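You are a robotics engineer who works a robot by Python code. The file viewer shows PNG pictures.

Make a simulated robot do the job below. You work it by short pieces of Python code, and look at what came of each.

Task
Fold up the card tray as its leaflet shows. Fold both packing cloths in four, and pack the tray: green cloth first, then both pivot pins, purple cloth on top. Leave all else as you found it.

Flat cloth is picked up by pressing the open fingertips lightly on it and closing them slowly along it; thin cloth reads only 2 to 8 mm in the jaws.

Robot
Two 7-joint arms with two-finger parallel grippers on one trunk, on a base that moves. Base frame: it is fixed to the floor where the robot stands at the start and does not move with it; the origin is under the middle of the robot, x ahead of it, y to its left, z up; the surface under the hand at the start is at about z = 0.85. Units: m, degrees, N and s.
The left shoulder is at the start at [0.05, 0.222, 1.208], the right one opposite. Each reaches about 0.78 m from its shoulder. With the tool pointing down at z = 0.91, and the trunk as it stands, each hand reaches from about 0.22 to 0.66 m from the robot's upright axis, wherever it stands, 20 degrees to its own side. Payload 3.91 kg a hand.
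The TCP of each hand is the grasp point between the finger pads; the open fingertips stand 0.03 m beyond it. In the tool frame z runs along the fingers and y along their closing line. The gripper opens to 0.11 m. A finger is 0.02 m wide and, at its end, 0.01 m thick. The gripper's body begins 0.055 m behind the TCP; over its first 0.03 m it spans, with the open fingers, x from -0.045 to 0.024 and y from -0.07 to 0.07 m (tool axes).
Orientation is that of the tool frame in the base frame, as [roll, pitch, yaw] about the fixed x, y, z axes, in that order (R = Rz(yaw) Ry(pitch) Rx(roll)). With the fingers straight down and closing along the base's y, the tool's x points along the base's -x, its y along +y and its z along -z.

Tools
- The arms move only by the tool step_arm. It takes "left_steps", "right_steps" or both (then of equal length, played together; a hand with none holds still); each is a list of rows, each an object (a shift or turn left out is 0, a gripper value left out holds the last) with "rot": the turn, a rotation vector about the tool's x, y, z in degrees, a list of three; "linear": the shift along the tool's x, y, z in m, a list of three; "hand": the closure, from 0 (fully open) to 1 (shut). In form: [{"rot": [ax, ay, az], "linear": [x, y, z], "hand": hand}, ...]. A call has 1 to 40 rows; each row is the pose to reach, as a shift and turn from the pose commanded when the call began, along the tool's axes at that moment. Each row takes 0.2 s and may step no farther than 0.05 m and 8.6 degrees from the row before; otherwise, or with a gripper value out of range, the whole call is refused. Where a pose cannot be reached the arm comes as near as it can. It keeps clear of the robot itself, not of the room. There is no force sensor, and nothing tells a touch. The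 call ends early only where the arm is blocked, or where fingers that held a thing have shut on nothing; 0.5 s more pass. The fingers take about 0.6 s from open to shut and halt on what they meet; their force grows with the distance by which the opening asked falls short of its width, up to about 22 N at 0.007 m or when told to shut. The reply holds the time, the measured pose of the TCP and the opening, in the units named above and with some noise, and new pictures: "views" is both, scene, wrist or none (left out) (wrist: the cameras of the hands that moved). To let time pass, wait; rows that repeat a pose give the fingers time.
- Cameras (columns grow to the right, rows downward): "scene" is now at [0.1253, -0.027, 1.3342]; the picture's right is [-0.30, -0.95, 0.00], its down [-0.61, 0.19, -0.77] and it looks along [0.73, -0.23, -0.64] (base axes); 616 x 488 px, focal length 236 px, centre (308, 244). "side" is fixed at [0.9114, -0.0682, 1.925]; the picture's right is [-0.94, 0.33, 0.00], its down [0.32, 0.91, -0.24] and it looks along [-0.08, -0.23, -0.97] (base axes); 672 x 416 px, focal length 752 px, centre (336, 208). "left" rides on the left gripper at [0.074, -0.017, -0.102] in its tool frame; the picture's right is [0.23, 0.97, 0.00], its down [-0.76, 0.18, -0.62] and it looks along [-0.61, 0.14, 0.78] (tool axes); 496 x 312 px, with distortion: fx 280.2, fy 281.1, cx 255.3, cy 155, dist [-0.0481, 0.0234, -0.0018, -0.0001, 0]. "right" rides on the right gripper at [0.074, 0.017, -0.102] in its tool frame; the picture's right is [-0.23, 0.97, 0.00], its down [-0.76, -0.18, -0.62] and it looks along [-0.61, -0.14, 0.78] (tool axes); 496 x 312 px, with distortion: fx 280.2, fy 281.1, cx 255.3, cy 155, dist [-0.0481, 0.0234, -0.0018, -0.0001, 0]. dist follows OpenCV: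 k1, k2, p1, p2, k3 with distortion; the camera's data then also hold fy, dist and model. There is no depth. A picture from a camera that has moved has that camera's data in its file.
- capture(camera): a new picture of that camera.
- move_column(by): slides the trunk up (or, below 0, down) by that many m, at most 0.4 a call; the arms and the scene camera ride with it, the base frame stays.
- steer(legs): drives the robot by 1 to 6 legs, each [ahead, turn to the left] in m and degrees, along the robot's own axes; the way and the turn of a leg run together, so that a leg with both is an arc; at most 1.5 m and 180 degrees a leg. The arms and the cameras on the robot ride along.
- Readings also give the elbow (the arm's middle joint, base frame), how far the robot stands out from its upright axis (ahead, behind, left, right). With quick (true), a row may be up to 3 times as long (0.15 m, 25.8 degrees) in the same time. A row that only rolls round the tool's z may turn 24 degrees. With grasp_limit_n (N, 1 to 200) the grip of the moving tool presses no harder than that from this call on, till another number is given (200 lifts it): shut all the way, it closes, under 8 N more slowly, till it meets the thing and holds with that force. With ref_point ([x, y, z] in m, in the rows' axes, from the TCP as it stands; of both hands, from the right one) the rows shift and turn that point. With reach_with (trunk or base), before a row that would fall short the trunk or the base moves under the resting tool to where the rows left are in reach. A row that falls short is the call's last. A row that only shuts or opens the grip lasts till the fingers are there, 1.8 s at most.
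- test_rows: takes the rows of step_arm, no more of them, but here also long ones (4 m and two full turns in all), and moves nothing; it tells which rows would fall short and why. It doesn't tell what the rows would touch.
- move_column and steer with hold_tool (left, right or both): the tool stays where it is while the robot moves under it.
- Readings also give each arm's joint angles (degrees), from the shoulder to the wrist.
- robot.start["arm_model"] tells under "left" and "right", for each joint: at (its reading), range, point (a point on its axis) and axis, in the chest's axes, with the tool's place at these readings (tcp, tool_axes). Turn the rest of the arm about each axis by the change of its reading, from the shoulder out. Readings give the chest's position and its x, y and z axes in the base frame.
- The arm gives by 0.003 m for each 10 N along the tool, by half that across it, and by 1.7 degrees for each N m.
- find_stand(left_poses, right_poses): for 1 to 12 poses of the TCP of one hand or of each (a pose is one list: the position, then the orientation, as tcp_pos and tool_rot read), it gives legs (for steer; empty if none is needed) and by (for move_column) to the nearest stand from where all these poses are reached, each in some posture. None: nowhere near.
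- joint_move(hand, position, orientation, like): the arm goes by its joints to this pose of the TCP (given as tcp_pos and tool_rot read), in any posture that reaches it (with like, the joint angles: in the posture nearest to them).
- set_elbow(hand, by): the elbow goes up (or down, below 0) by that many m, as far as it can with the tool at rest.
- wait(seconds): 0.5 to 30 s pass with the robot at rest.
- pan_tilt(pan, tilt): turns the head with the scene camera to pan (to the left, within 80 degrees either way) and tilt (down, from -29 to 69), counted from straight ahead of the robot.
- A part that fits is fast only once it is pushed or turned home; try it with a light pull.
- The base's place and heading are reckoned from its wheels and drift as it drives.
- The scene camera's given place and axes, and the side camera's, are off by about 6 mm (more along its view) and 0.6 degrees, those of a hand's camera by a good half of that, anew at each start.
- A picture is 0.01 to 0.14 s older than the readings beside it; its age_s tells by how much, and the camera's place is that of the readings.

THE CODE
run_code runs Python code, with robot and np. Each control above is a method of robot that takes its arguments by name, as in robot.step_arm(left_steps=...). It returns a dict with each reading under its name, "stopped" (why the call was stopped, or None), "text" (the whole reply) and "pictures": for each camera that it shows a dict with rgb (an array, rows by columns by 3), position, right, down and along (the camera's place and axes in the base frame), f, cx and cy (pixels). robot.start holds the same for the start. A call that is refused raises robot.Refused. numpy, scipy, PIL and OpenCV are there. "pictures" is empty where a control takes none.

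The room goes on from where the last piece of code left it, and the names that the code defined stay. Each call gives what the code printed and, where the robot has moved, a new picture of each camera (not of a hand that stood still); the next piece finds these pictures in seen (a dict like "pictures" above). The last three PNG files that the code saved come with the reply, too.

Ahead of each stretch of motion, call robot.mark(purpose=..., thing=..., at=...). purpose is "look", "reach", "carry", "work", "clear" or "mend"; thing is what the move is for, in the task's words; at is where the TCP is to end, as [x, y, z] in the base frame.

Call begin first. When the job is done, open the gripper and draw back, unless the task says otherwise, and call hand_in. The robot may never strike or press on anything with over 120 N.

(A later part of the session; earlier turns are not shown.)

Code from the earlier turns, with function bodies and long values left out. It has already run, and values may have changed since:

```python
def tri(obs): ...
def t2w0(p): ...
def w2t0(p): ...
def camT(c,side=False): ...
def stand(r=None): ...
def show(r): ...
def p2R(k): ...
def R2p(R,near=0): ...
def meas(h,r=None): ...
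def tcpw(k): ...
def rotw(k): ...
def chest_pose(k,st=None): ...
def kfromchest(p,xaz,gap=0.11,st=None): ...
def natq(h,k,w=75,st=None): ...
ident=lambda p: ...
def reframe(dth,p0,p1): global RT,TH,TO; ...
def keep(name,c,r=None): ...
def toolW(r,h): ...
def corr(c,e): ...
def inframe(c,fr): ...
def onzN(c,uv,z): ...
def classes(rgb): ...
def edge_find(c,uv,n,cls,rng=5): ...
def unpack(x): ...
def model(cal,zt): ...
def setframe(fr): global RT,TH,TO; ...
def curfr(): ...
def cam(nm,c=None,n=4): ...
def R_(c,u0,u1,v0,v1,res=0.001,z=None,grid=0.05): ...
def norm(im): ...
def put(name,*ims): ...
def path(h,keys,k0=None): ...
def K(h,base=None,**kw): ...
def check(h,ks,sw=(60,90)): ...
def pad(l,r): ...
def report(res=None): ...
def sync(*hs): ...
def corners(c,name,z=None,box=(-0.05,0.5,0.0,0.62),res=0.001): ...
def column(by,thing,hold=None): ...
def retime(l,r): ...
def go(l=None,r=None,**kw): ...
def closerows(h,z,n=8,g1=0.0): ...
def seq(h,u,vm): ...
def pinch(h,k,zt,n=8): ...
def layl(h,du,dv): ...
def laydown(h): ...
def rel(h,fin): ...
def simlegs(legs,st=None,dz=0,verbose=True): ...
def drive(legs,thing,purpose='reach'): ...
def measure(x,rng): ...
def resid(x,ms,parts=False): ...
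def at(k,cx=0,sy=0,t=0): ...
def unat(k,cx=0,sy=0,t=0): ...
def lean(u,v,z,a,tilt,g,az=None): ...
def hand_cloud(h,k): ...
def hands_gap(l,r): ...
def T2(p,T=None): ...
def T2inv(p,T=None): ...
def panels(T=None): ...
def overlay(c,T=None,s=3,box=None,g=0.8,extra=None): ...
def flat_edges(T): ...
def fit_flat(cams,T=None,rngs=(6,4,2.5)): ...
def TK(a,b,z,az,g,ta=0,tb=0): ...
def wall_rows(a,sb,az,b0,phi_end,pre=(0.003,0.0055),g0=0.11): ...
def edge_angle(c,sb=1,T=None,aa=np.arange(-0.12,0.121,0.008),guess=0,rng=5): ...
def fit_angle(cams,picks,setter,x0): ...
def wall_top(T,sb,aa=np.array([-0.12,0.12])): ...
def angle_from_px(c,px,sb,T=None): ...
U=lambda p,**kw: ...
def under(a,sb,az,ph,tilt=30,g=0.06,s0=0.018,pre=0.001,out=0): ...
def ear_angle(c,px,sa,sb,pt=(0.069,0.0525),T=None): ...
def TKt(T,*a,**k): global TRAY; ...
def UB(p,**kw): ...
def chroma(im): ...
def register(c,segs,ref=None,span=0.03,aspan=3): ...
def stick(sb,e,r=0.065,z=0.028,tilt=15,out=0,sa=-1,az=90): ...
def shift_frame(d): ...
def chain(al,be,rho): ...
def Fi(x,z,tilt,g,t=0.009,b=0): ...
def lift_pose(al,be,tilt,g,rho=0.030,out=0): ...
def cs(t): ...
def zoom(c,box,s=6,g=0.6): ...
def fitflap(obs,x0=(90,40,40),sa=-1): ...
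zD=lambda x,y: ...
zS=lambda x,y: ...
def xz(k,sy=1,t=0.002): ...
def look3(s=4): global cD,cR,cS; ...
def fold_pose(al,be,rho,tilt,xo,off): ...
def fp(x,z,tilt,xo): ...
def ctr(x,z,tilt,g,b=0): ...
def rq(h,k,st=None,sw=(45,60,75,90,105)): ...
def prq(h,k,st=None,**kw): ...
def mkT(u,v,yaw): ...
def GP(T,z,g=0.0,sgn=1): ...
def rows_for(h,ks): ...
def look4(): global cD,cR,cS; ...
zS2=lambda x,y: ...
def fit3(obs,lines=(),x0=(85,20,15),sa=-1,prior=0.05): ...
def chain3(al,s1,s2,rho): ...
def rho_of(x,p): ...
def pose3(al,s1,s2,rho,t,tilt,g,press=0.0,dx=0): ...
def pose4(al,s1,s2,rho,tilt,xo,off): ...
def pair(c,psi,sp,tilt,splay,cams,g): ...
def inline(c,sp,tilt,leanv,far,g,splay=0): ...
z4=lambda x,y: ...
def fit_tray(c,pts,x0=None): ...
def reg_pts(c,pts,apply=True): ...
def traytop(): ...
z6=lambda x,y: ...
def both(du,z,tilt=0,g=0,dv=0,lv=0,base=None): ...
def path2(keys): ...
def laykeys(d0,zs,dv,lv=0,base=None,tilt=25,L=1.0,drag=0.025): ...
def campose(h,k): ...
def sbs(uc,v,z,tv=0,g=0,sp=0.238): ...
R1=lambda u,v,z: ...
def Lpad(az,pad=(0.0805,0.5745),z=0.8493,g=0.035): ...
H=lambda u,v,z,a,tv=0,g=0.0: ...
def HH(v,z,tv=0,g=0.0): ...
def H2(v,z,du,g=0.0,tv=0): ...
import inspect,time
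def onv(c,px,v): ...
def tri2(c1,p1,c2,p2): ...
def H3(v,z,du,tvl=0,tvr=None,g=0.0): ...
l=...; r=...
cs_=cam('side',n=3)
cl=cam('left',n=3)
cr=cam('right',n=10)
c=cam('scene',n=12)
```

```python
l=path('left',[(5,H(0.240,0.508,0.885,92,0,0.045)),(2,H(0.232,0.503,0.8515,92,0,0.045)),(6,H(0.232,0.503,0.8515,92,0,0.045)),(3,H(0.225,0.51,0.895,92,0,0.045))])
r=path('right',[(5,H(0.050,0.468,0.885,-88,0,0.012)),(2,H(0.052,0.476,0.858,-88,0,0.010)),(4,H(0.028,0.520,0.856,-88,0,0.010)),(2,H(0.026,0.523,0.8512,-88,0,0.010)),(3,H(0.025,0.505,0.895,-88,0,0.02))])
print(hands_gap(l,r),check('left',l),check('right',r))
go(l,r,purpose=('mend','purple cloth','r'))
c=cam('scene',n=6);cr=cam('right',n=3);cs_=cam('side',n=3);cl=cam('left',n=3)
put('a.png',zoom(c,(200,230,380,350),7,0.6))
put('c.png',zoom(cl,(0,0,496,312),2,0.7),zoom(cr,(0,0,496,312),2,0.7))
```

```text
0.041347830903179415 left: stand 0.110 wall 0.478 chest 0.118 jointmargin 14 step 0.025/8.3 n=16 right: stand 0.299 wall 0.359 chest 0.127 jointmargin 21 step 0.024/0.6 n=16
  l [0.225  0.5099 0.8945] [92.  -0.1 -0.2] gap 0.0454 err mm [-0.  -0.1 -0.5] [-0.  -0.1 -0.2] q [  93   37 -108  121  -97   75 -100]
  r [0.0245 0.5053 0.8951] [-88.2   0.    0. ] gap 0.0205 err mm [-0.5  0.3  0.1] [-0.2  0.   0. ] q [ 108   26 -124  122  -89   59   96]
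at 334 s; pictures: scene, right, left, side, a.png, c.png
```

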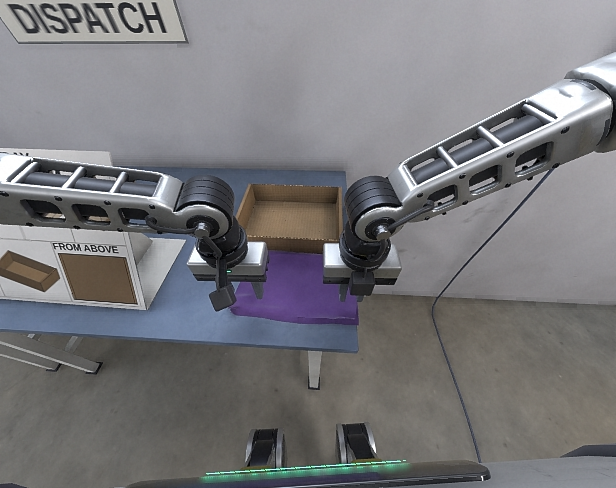

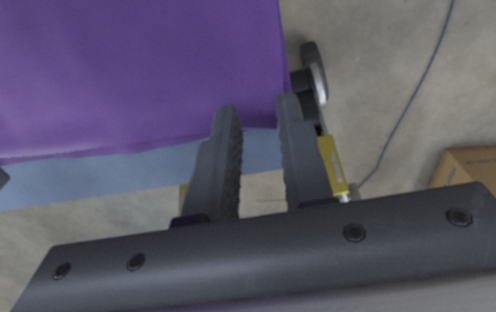

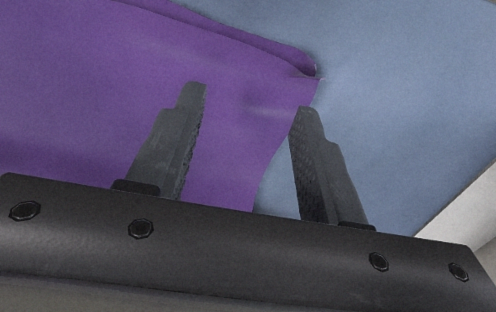

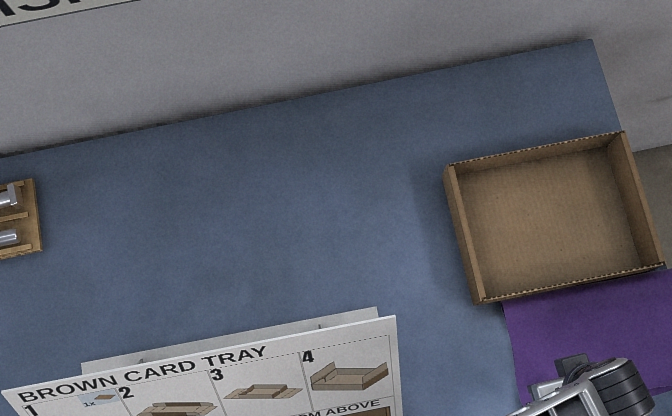

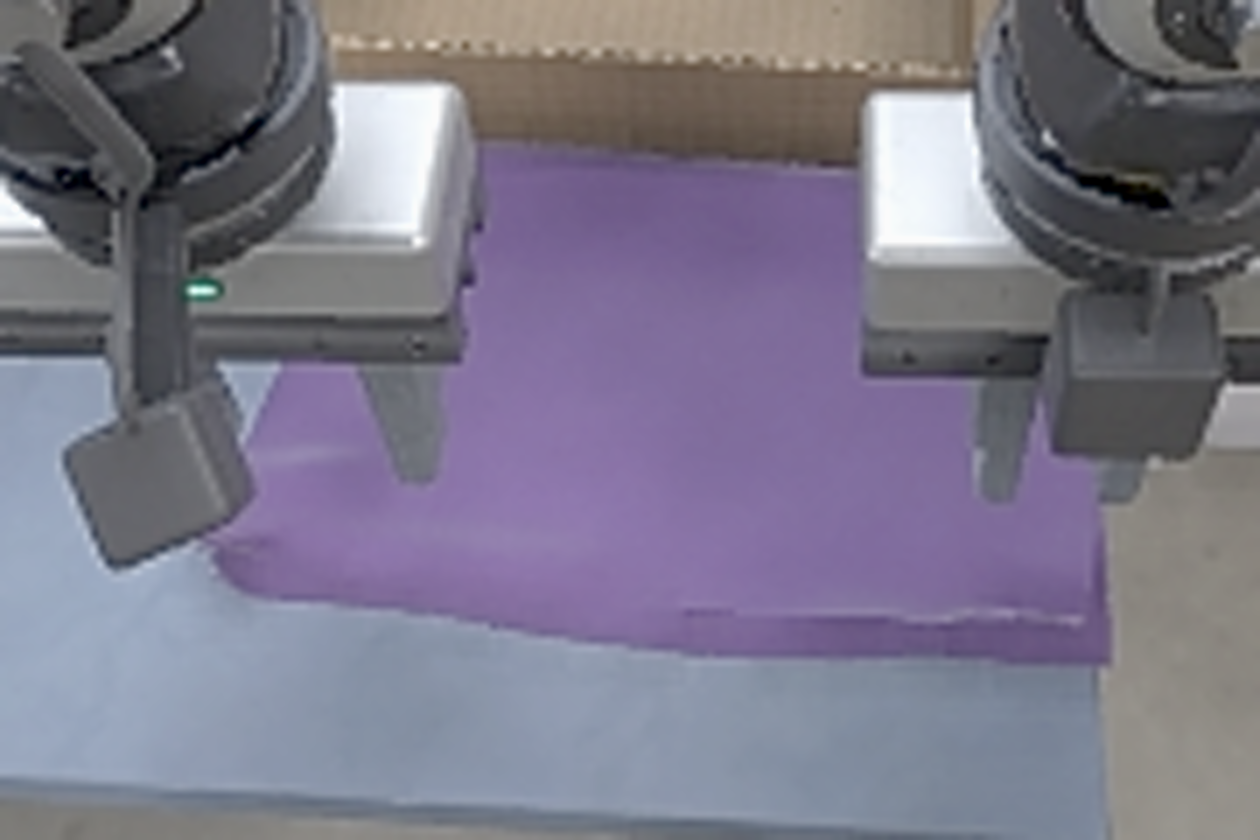

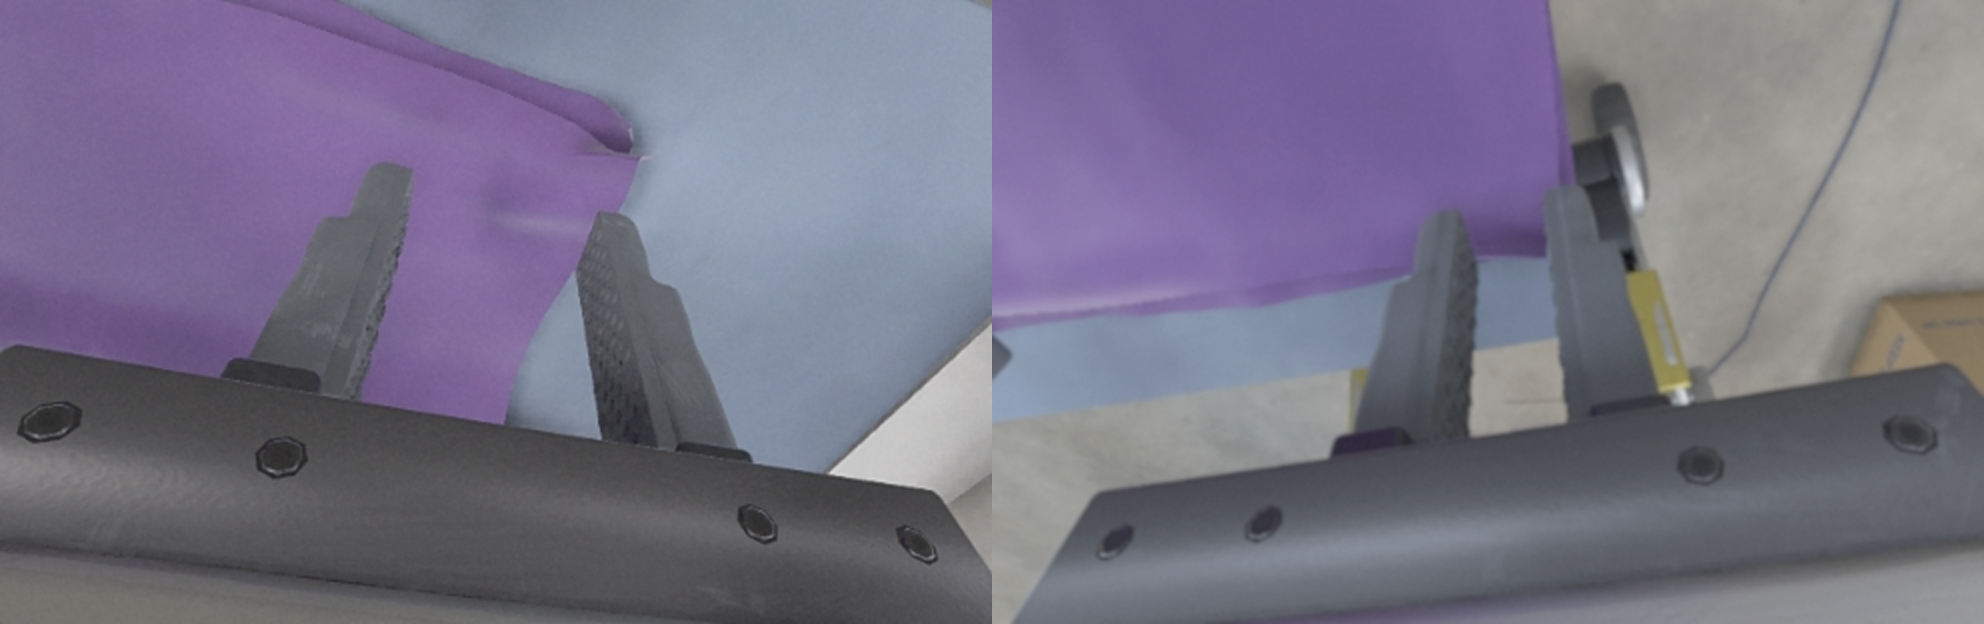

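```python
KL0=H(0.137,0.517,0.8505,87,0,0.045);KR0=H(0.1275,0.397,0.8505,-93,0,0.045)
l=path('left',[(3,K('left',KL0,u=0.215,v=0.53,z=0.897)),(4,K('left',KL0,u=0.145,v=0.522,z=0.885)),(2,K('left',KL0,z=0.864)),(2,KL0)])
r=path('right',[(3,K('right',KR0,u=0.04,v=0.415,z=0.90,g=0.035)),(4,K('right',KR0,u=0.12,v=0.398,z=0.885)),(2,K('right',KR0,z=0.864)),(2,KR0)])
print(hands_gap(l,r),check('left',l),check('right',r))
res=robot.test_rows(left_steps=rows_for('left',l),right_steps=rows_for('right',r));print(res['text'])
```

```text
0.030501763295353406 left: stand 0.092 wall 0.490 chest 0.101 jointmargin 19 step 0.022/2.4 n=11 right: stand 0.225 wall 0.315 chest 0.157 jointmargin 26 step 0.042/2.4 n=11
every row is in reach
at 334 s; pictures: scene, side
```

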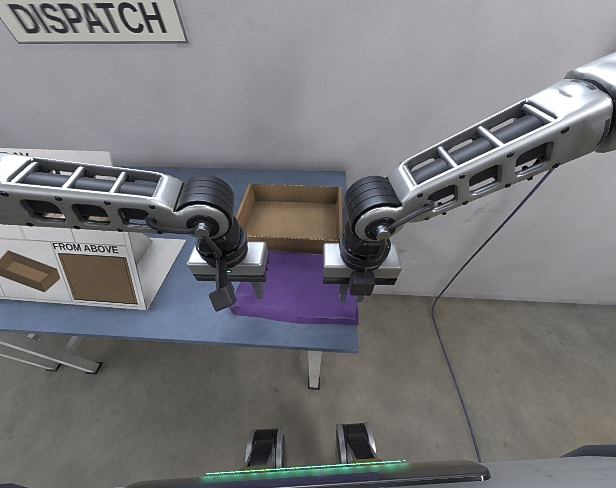

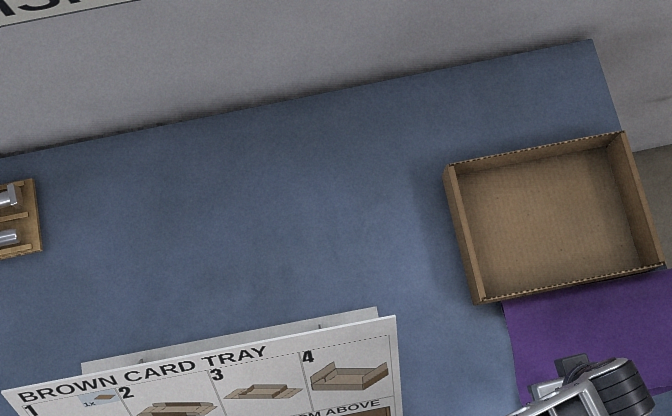

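```python
l=np.vstack([l,[K('left',KL0,g=0.045*(1-i/8)) for i in range(1,9)]]);r=np.vstack([r,[K('right',KR0,g=0.045*(1-i/8)) for i in range(1,9)]])
go(l,r,purpose=('reach','purple cloth'))
c=cam('scene',n=4);cr=cam('right',n=3);cl=cam('left',n=3)
put('a.png',zoom(c,(200,230,380,350),7,0.6))
put('c.png',zoom(cl,(100,0,400,220),3,0.7),zoom(cr,(100,0,400,220),3,0.7))
```

```text
l [0.1359 0.516  0.8527] [87.3 -0.2 -0.4] gap 0.0058 err mm [-1.1 -1.   2.2] [ 0.3 -0.2 -0.4] q [  87   18 -110  112 -101   72  -93]
  r [0.1273 0.3969 0.8519] [-93.2  -0.1   0. ] gap 0.0061 err mm [-0.2 -0.1  1.4] [-0.2 -0.1  0. ] q [  95    6 -120   81  -79   62   81]
at 344 s; pictures: scene, right, left, side, a.png, c.png
```

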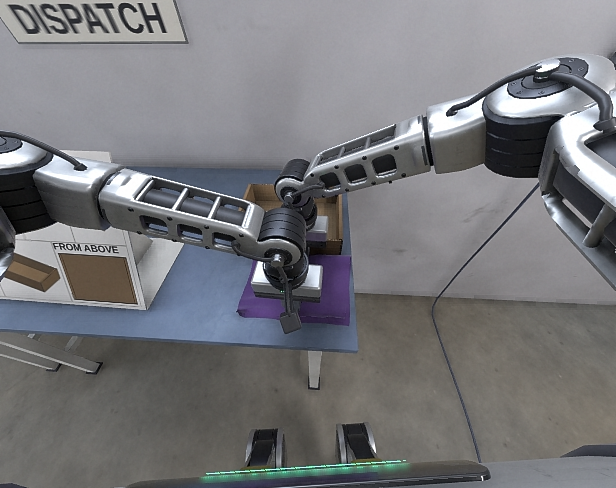

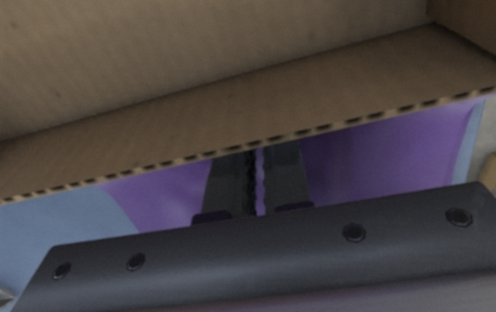

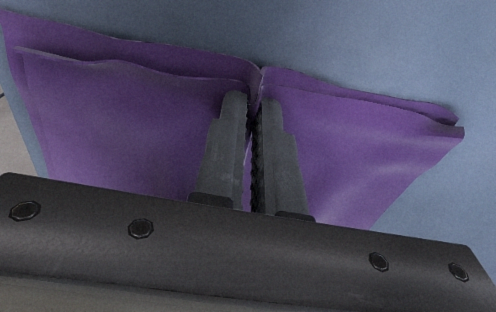

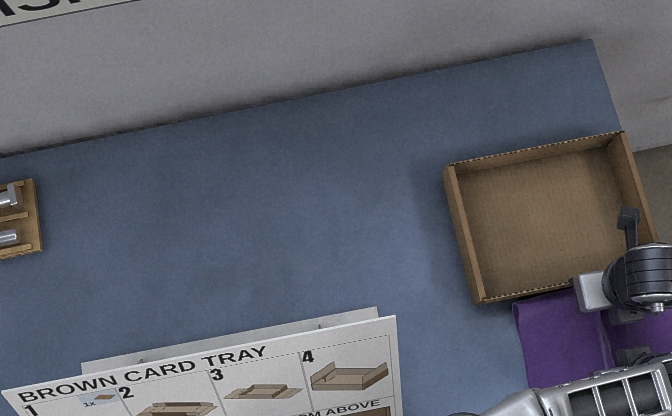

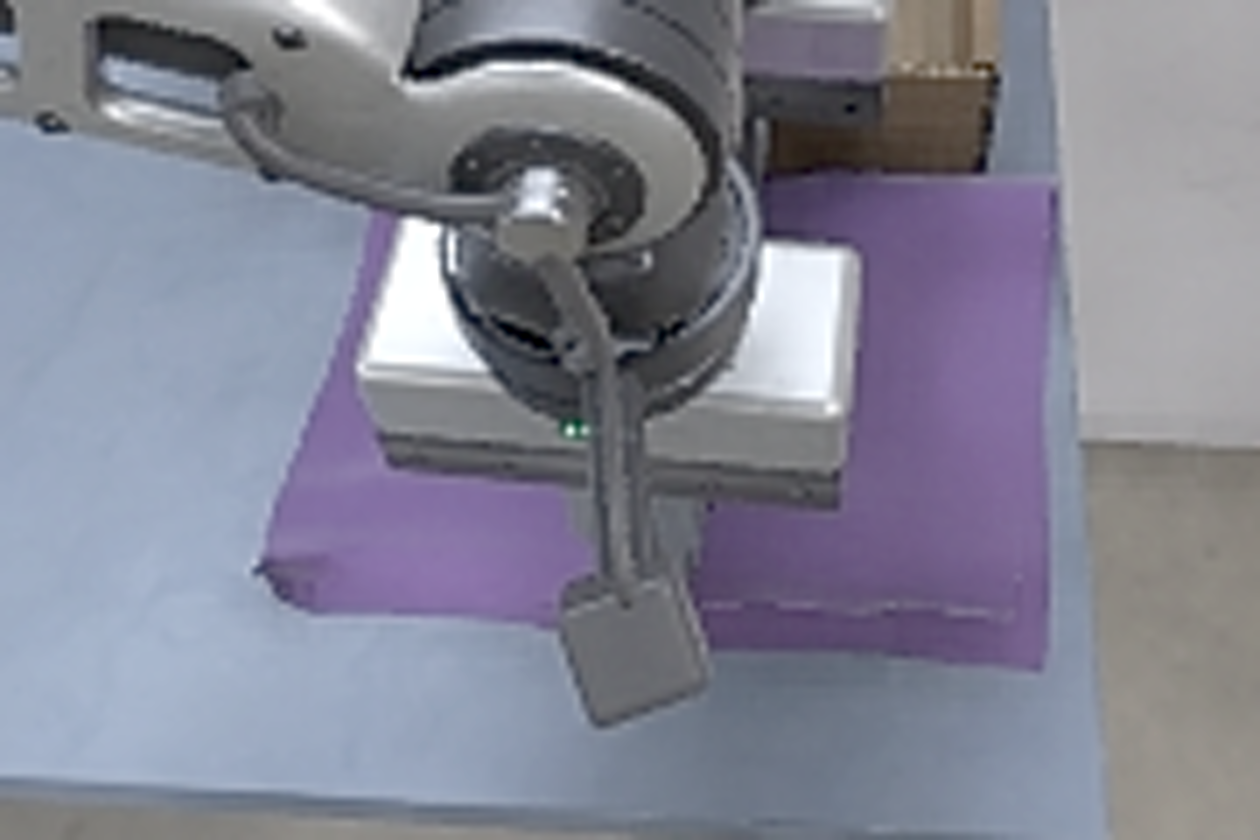

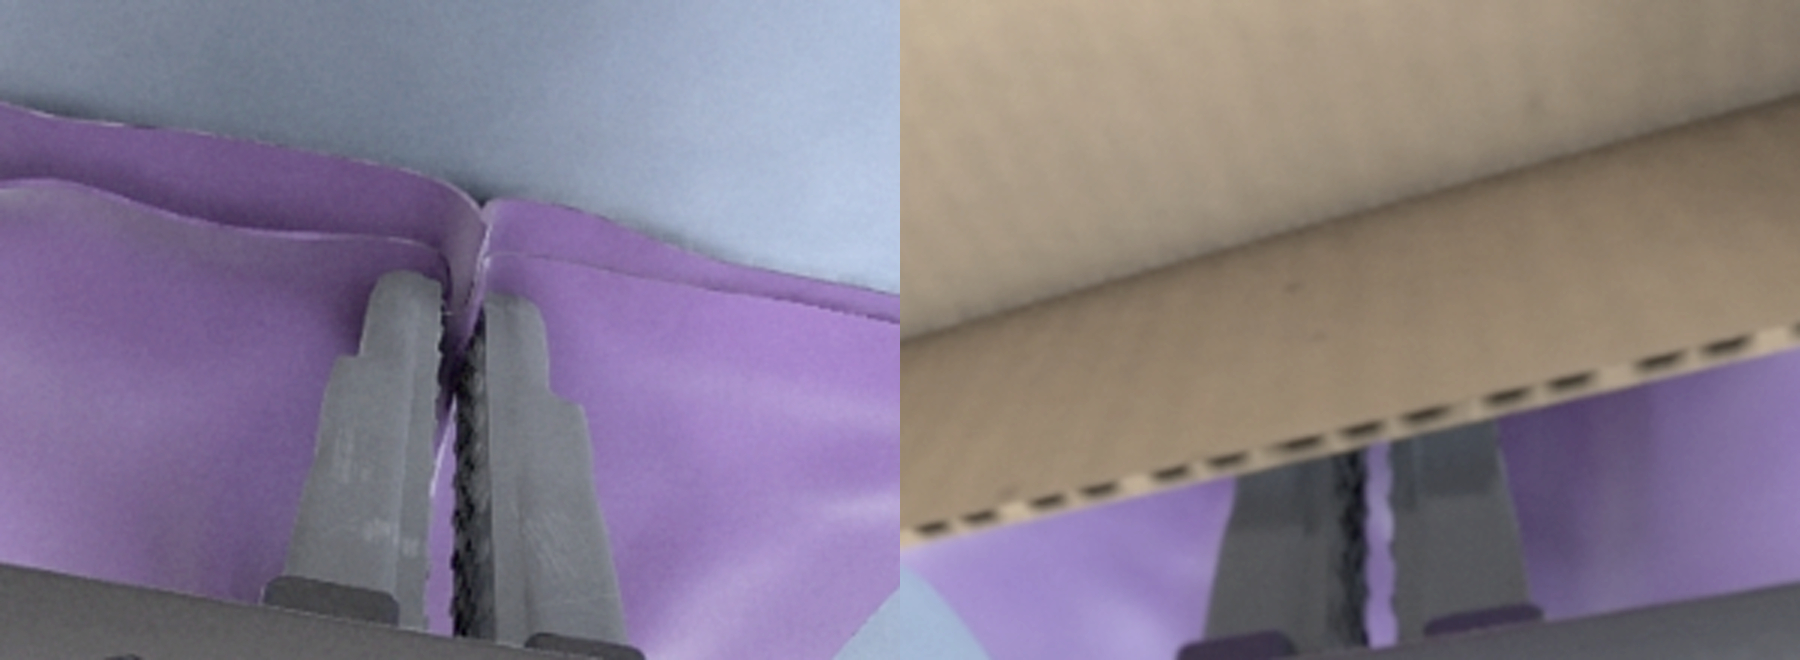

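```python
l,r=path2([(3,both(0.0,0.90,dv=0.008)),(3,both(0.012,0.965,dv=0.018)),(4,both(0.08,0.992,dv=0.02))])
print(hands_gap(l,r),check('left',l),check('right',r))
res=robot.test_rows(left_steps=rows_for('left',l),right_steps=rows_for('right',r));print(res['text'])
if 'every row' in res['text']:
    go(l,r,purpose=('work','purple cloth'))
    time.sleep(1)
    c=cam('scene',n=4);cr=cam('right',n=3);cl=cam('left',n=3)
    put('a.png',zoom(c,(170,200,350,350),6,0.6))
    put('c.png',zoom(cl,(100,0,400,220),3,0.7),zoom(cr,(100,0,400,220),3,0.7))
```

```text
0.03050176329535335 left: stand 0.090 wall 0.493 chest 0.090 jointmargin 16 step 0.025/0.0 n=10 right: stand 0.145 wall 0.316 chest 0.164 jointmargin 21 step 0.025/0.0 n=10
every row is in reach
  l [0.2167 0.5375 0.9923] [87.2 -0.1 -0.1] gap 0.0048 err mm [-0.3  0.5  0.3] [ 0.2 -0.1 -0.1] q [ 102   39  -97  128  -82   84 -101]
  r [0.2077 0.4176 0.992 ] [-93.1  -0.1   0.1] gap 0.0022 err mm [0.2 0.6 0. ] [-0.1 -0.1  0.1] q [ 108   -5 -109   73  -67   77   82]
at 347 s; pictures: scene, right, left, side, a.png, c.png
```

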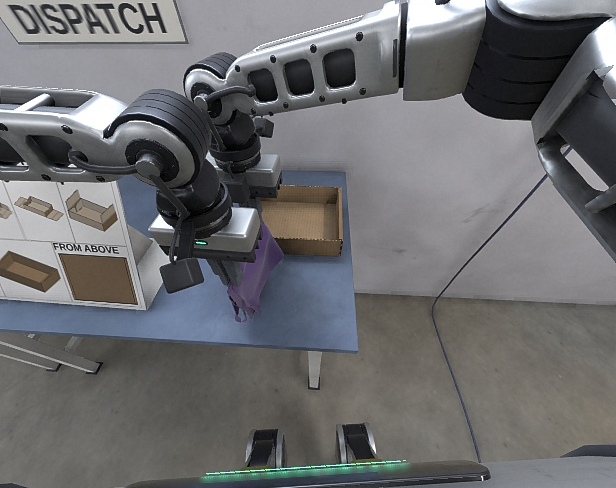

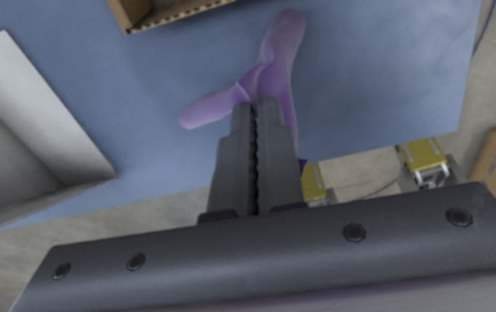

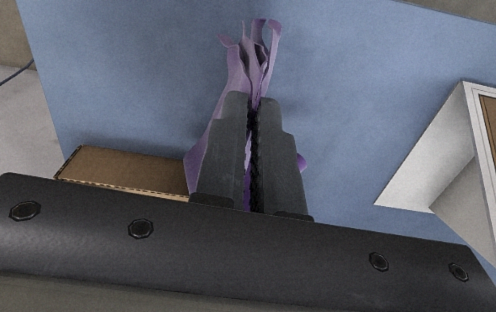

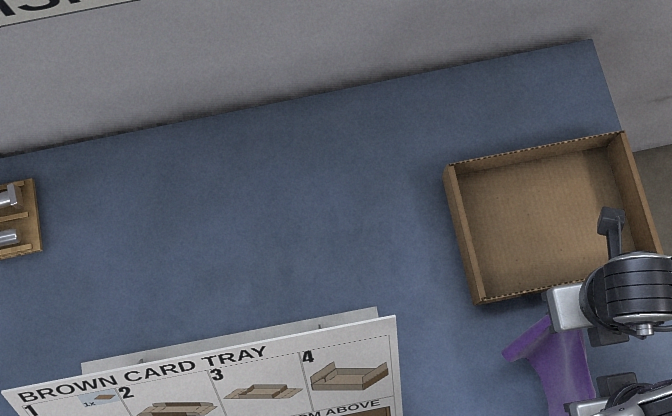

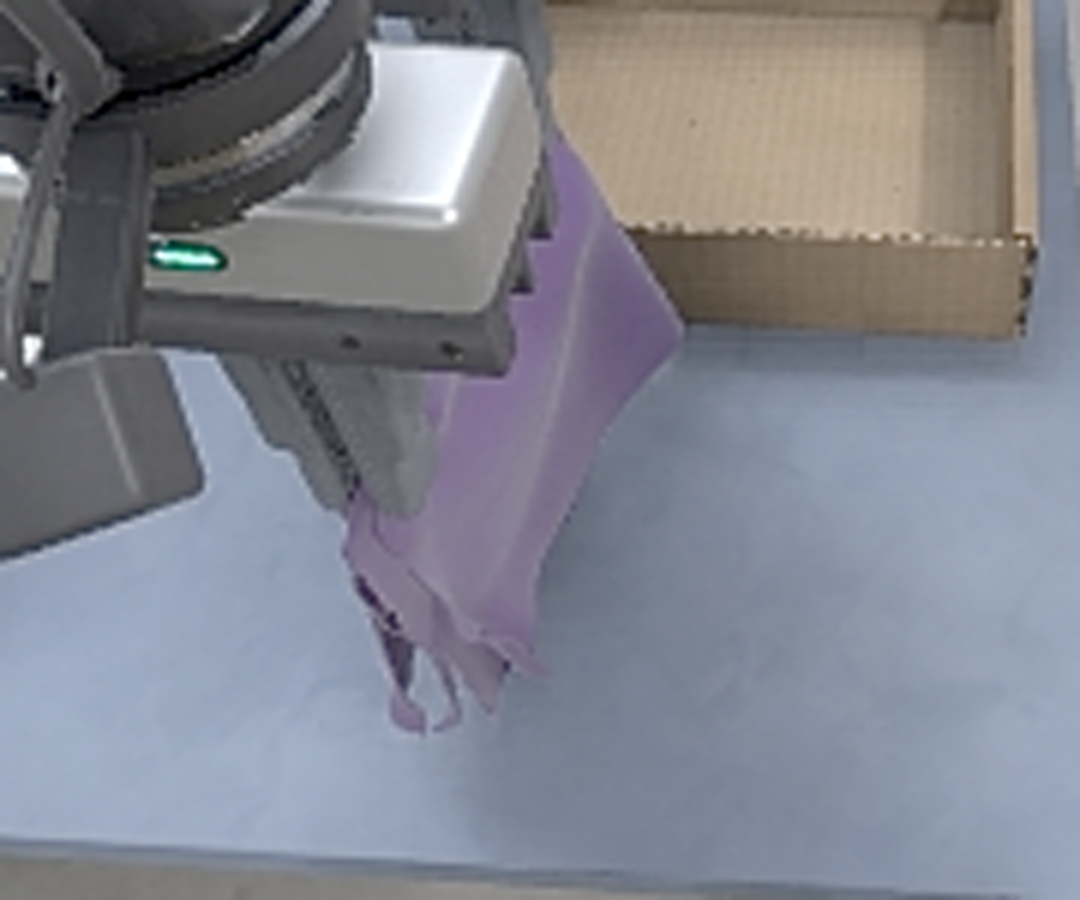

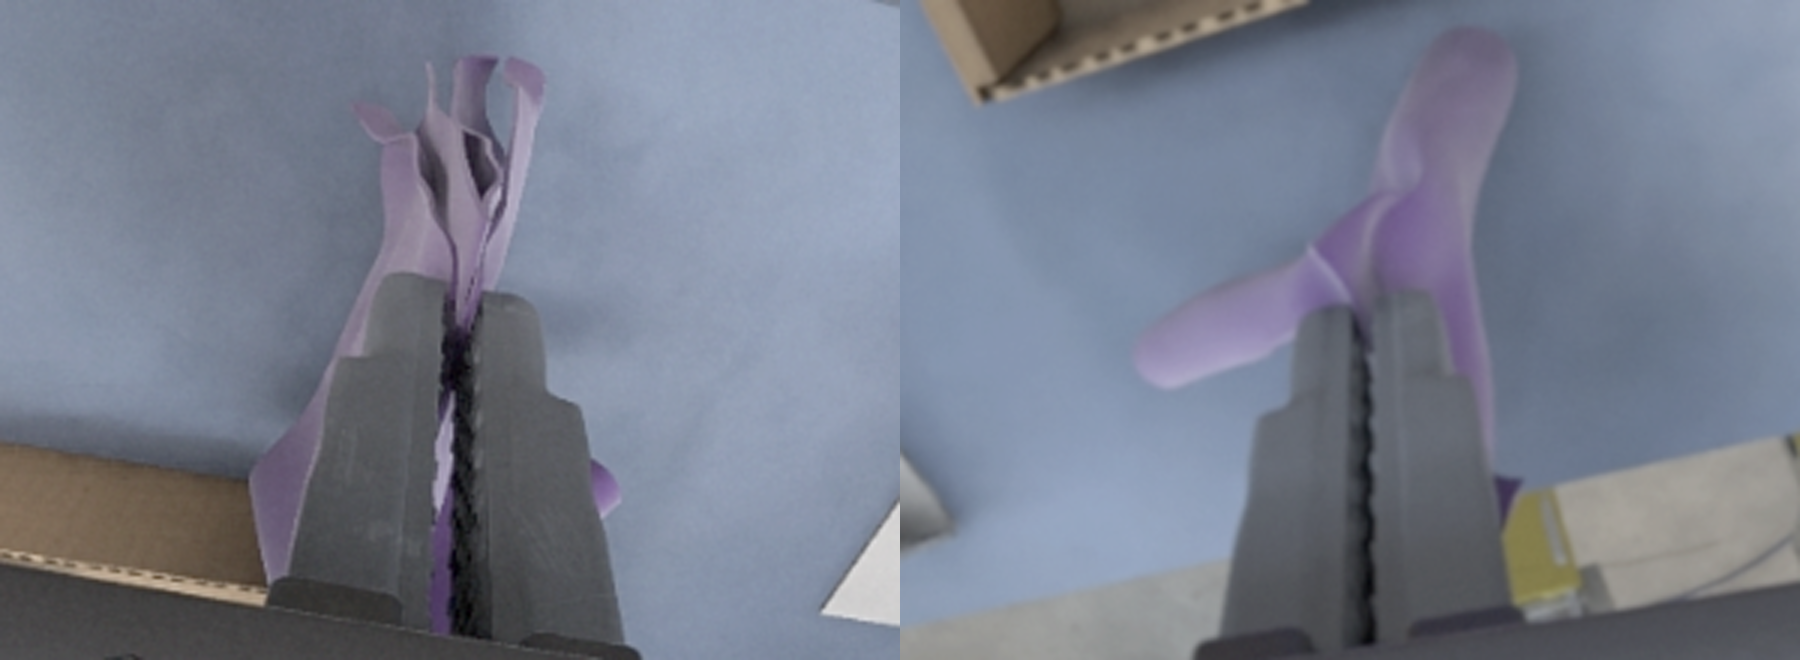

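```python
print(tri([(c,284.2,254.2),(cl,184,157)]),tri([(c,284.2,254.2),(cl,184,157),(cr,295,12)]))
l,r=path2([(4,both(0.08,0.985,28,dv=0.02))])
print(hands_gap(l,r),check('left',l),check('right',r))
res=robot.test_rows(left_steps=rows_for('left',l),right_steps=rows_for('right',r));print(res['text'])
if 'every row' in res['text']:
    go(l,r,purpose=('work','purple cloth'))
    time.sleep(1)
    c=cam('scene',n=4);cr=cam('right',n=3);cl=cam('left',n=3)
    put('a.png',zoom(c,(170,200,350,350),6,0.6))
    put('c.png',zoom(cl,(100,0,400,220),3,0.7),zoom(cr,(100,0,400,220),3,0.7))
```

```text
(array([0.1656, 0.3977, 0.8763]), [array([0.2, 1.3]), array([0.2, 2.7])]) (array([0.1672, 0.3994, 0.878 ]), [array([-0.6,  1.4]), array([1.4, 2.8]), array([ 3.9, -1.7])])
0.03050603775017413 left: stand 0.089 wall 0.504 chest 0.087 jointmargin -2 step 0.006/9.6 n=4 right: stand 0.154 wall 0.335 chest 0.169 jointmargin 24 step 0.006/9.6 n=4
every row is in reach
  l [0.2168 0.5367 0.9853] [87.3 28.  -0.3] gap 0.0048 err mm [-0.2 -0.3  0.3] [ 0.3  0.  -0.3] q [ 107   14 -107  118  -79  100  -90]
  r [0.207 0.417 0.985] [-92.9  28.    0.1] gap 0.0022 err mm [-0.5  0.   0. ] [0.1 0.  0.1] q [ 101   16 -105   94  -75   50   82]
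at 351 s; pictures: scene, right, left, side, a.png, c.png
```

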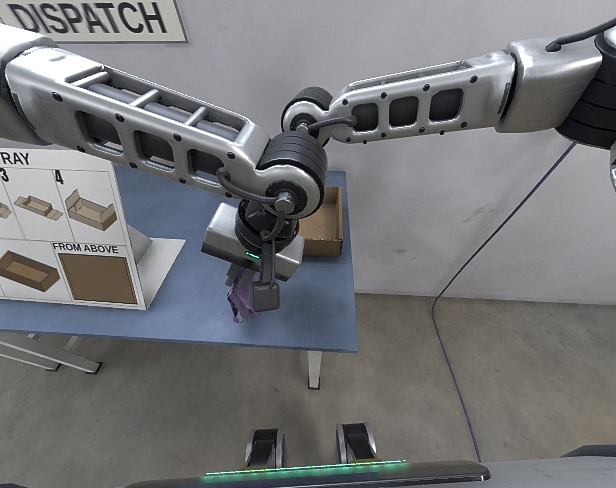

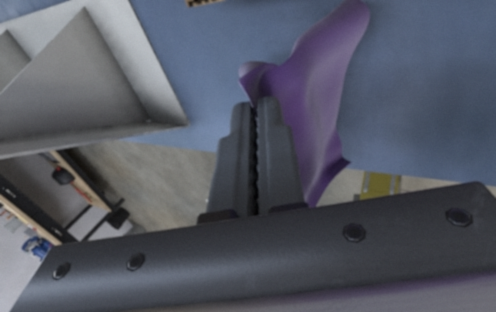

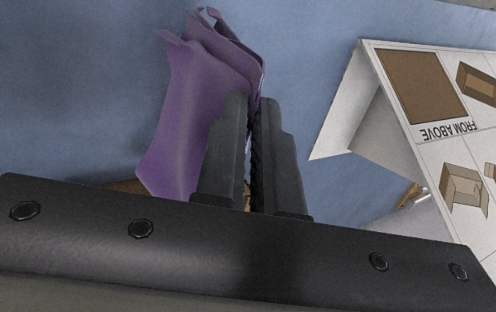

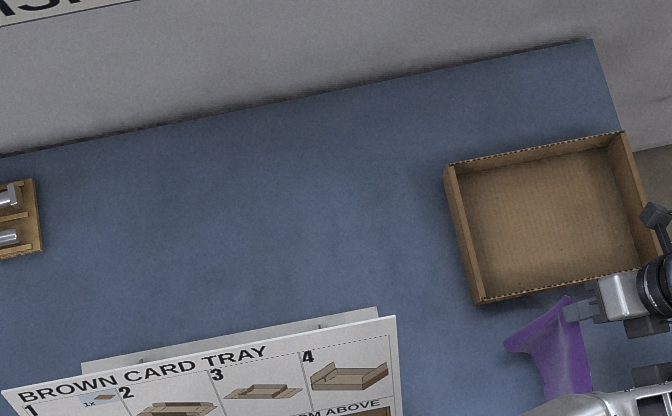

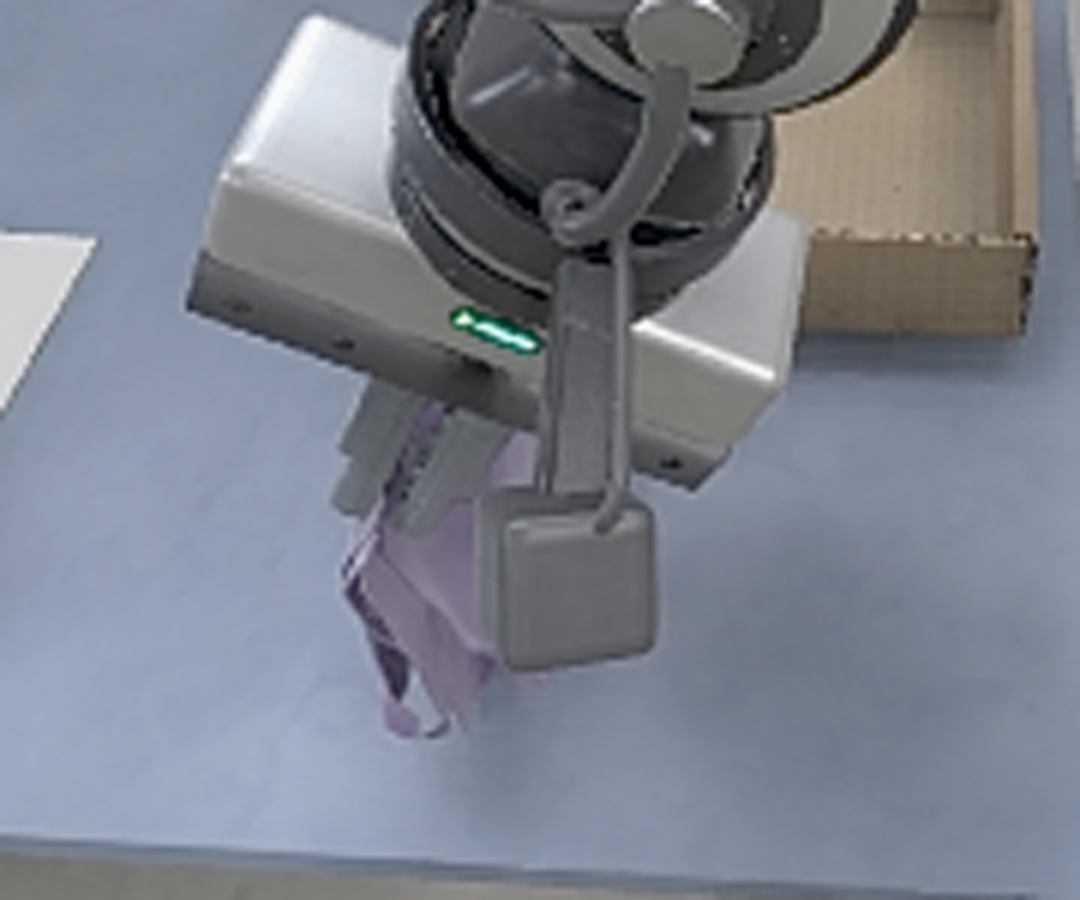

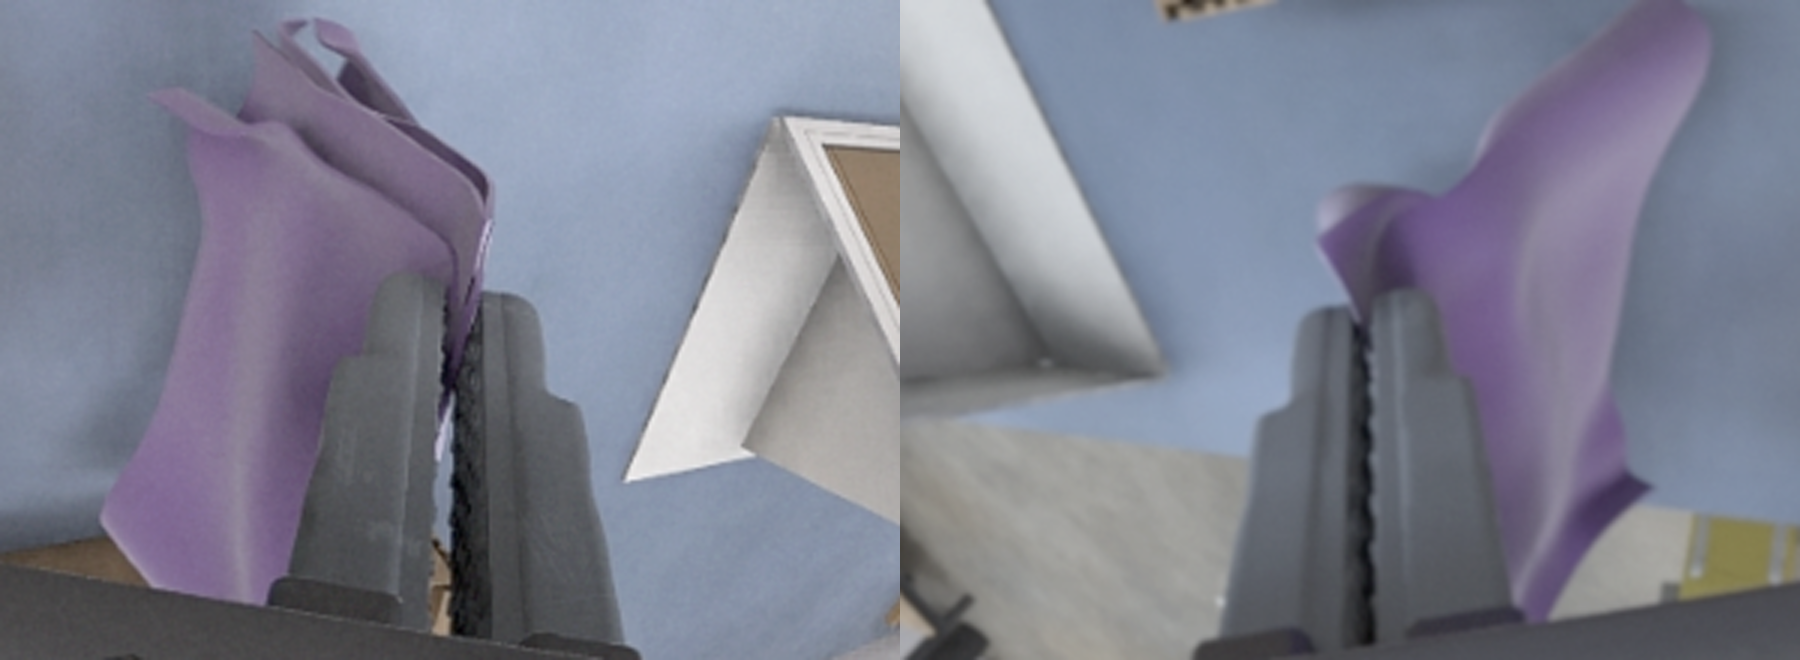

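```python
def tst(l,r):
    l,r=retime(l,r);print('gap',round(hands_gap(l,r),3))
    for h,x in(('left',l),('right',r)):
        if x is not None: print(check(h,x))
    a={h+'_steps':rows_for(h,x) for h,x in(('left',l),('right',r)) if x is not None}
    t=robot.test_rows(**a)['text'];print(t);return 'every row' in t
KL0=H(0.0,0.537,0.85,90,0,0);KR0=H(0.0,0.4167,0.85,-90,0,0)
for tl in(-12,-20):
    l,r=path2([(4,both(0.07,0.995,12)),(4,both(-0.055,0.985,0)),(3,both(-0.06,0.92,0)),(3,both(0.02,0.895,tl*0.6)),(3,both(0.10,0.875,tl)),(3,both(0.15,0.864,tl))])
    tst(l,r)
```

```text
gap 0.03
left: stand 0.089 wall 0.487 chest 0.066 jointmargin -1 step 0.046/5.4 n=20
right: stand 0.175 wall 0.334 chest 0.148 jointmargin 22 step 0.043/5.4 n=20
every row is in reach
gap 0.03
left: stand 0.088 wall 0.487 chest 0.066 jointmargin -1 step 0.046/5.4 n=20
right: stand 0.158 wall 0.334 chest 0.141 jointmargin 15 step 0.043/5.4 n=20
every row is in reach
at 351 s; pictures: scene, side
```

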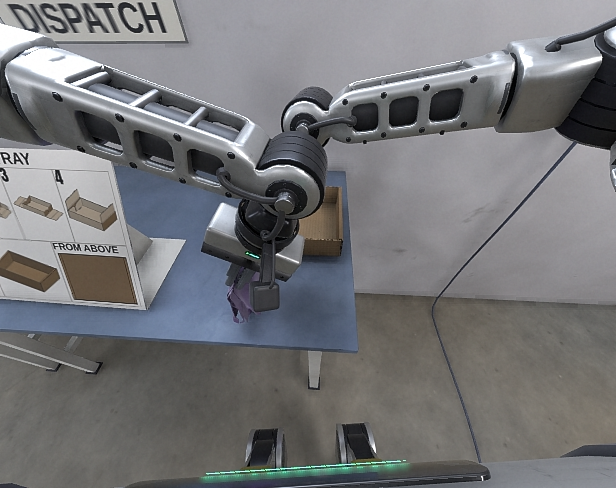

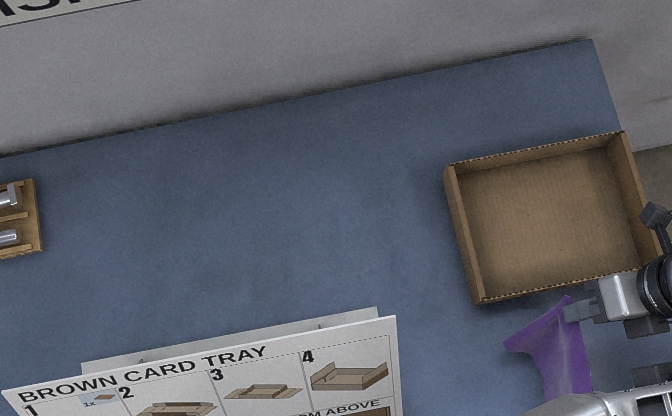

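```python
tl=-24
l,r=path2([(4,both(0.07,0.995,12)),(5,both(-0.068,0.985,0)),(3,both(-0.068,0.915,0)),(3,both(0.01,0.89,tl*0.55)),(3,both(0.09,0.872,tl)),(3,both(0.15,0.864,tl))])
if tst(l,r):
    go(l,r,purpose=('work','purple cloth'))
    c=cam('scene',n=4);cr=cam('right',n=3);cl=cam('left',n=3);cs_=cam('side',n=3)
    put('a.png',zoom(c,(200,230,380,350),7,0.6))
    put('b.png',R_(c,-0.05,0.35,0.3,0.62,0.0005,0.855),R_(cs_,-0.05,0.35,0.3,0.62,0.0005,0.855))
    put('c.png',zoom(cl,(0,0,496,312),2,0.7),zoom(cr,(0,0,496,312),2,0.7))
```

```text
gap 0.03
left: stand 0.089 wall 0.487 chest 0.066 jointmargin -1 step 0.046/5.5 n=21
right: stand 0.144 wall 0.334 chest 0.138 jointmargin 12 step 0.043/5.5 n=21
every row is in reach
  l [0.1501 0.5372 0.864 ] [ 90.3 -23.8  -0. ] gap 0.0035 err mm [ 0.1  0.2 -0. ] [ 0.3  0.2 -0. ] q [  88   39 -115  124 -102   46 -101]
  r [0.1498 0.4173 0.8645] [-90.  -23.8  -0.2] gap 0.0022 err mm [-0.2  0.6  0.5] [ 0.   0.2 -0.2] q [  91  -15 -120   59  -78   88   78]
at 356 s; pictures: scene, right, left, side, a.png, b.png, c.png
```

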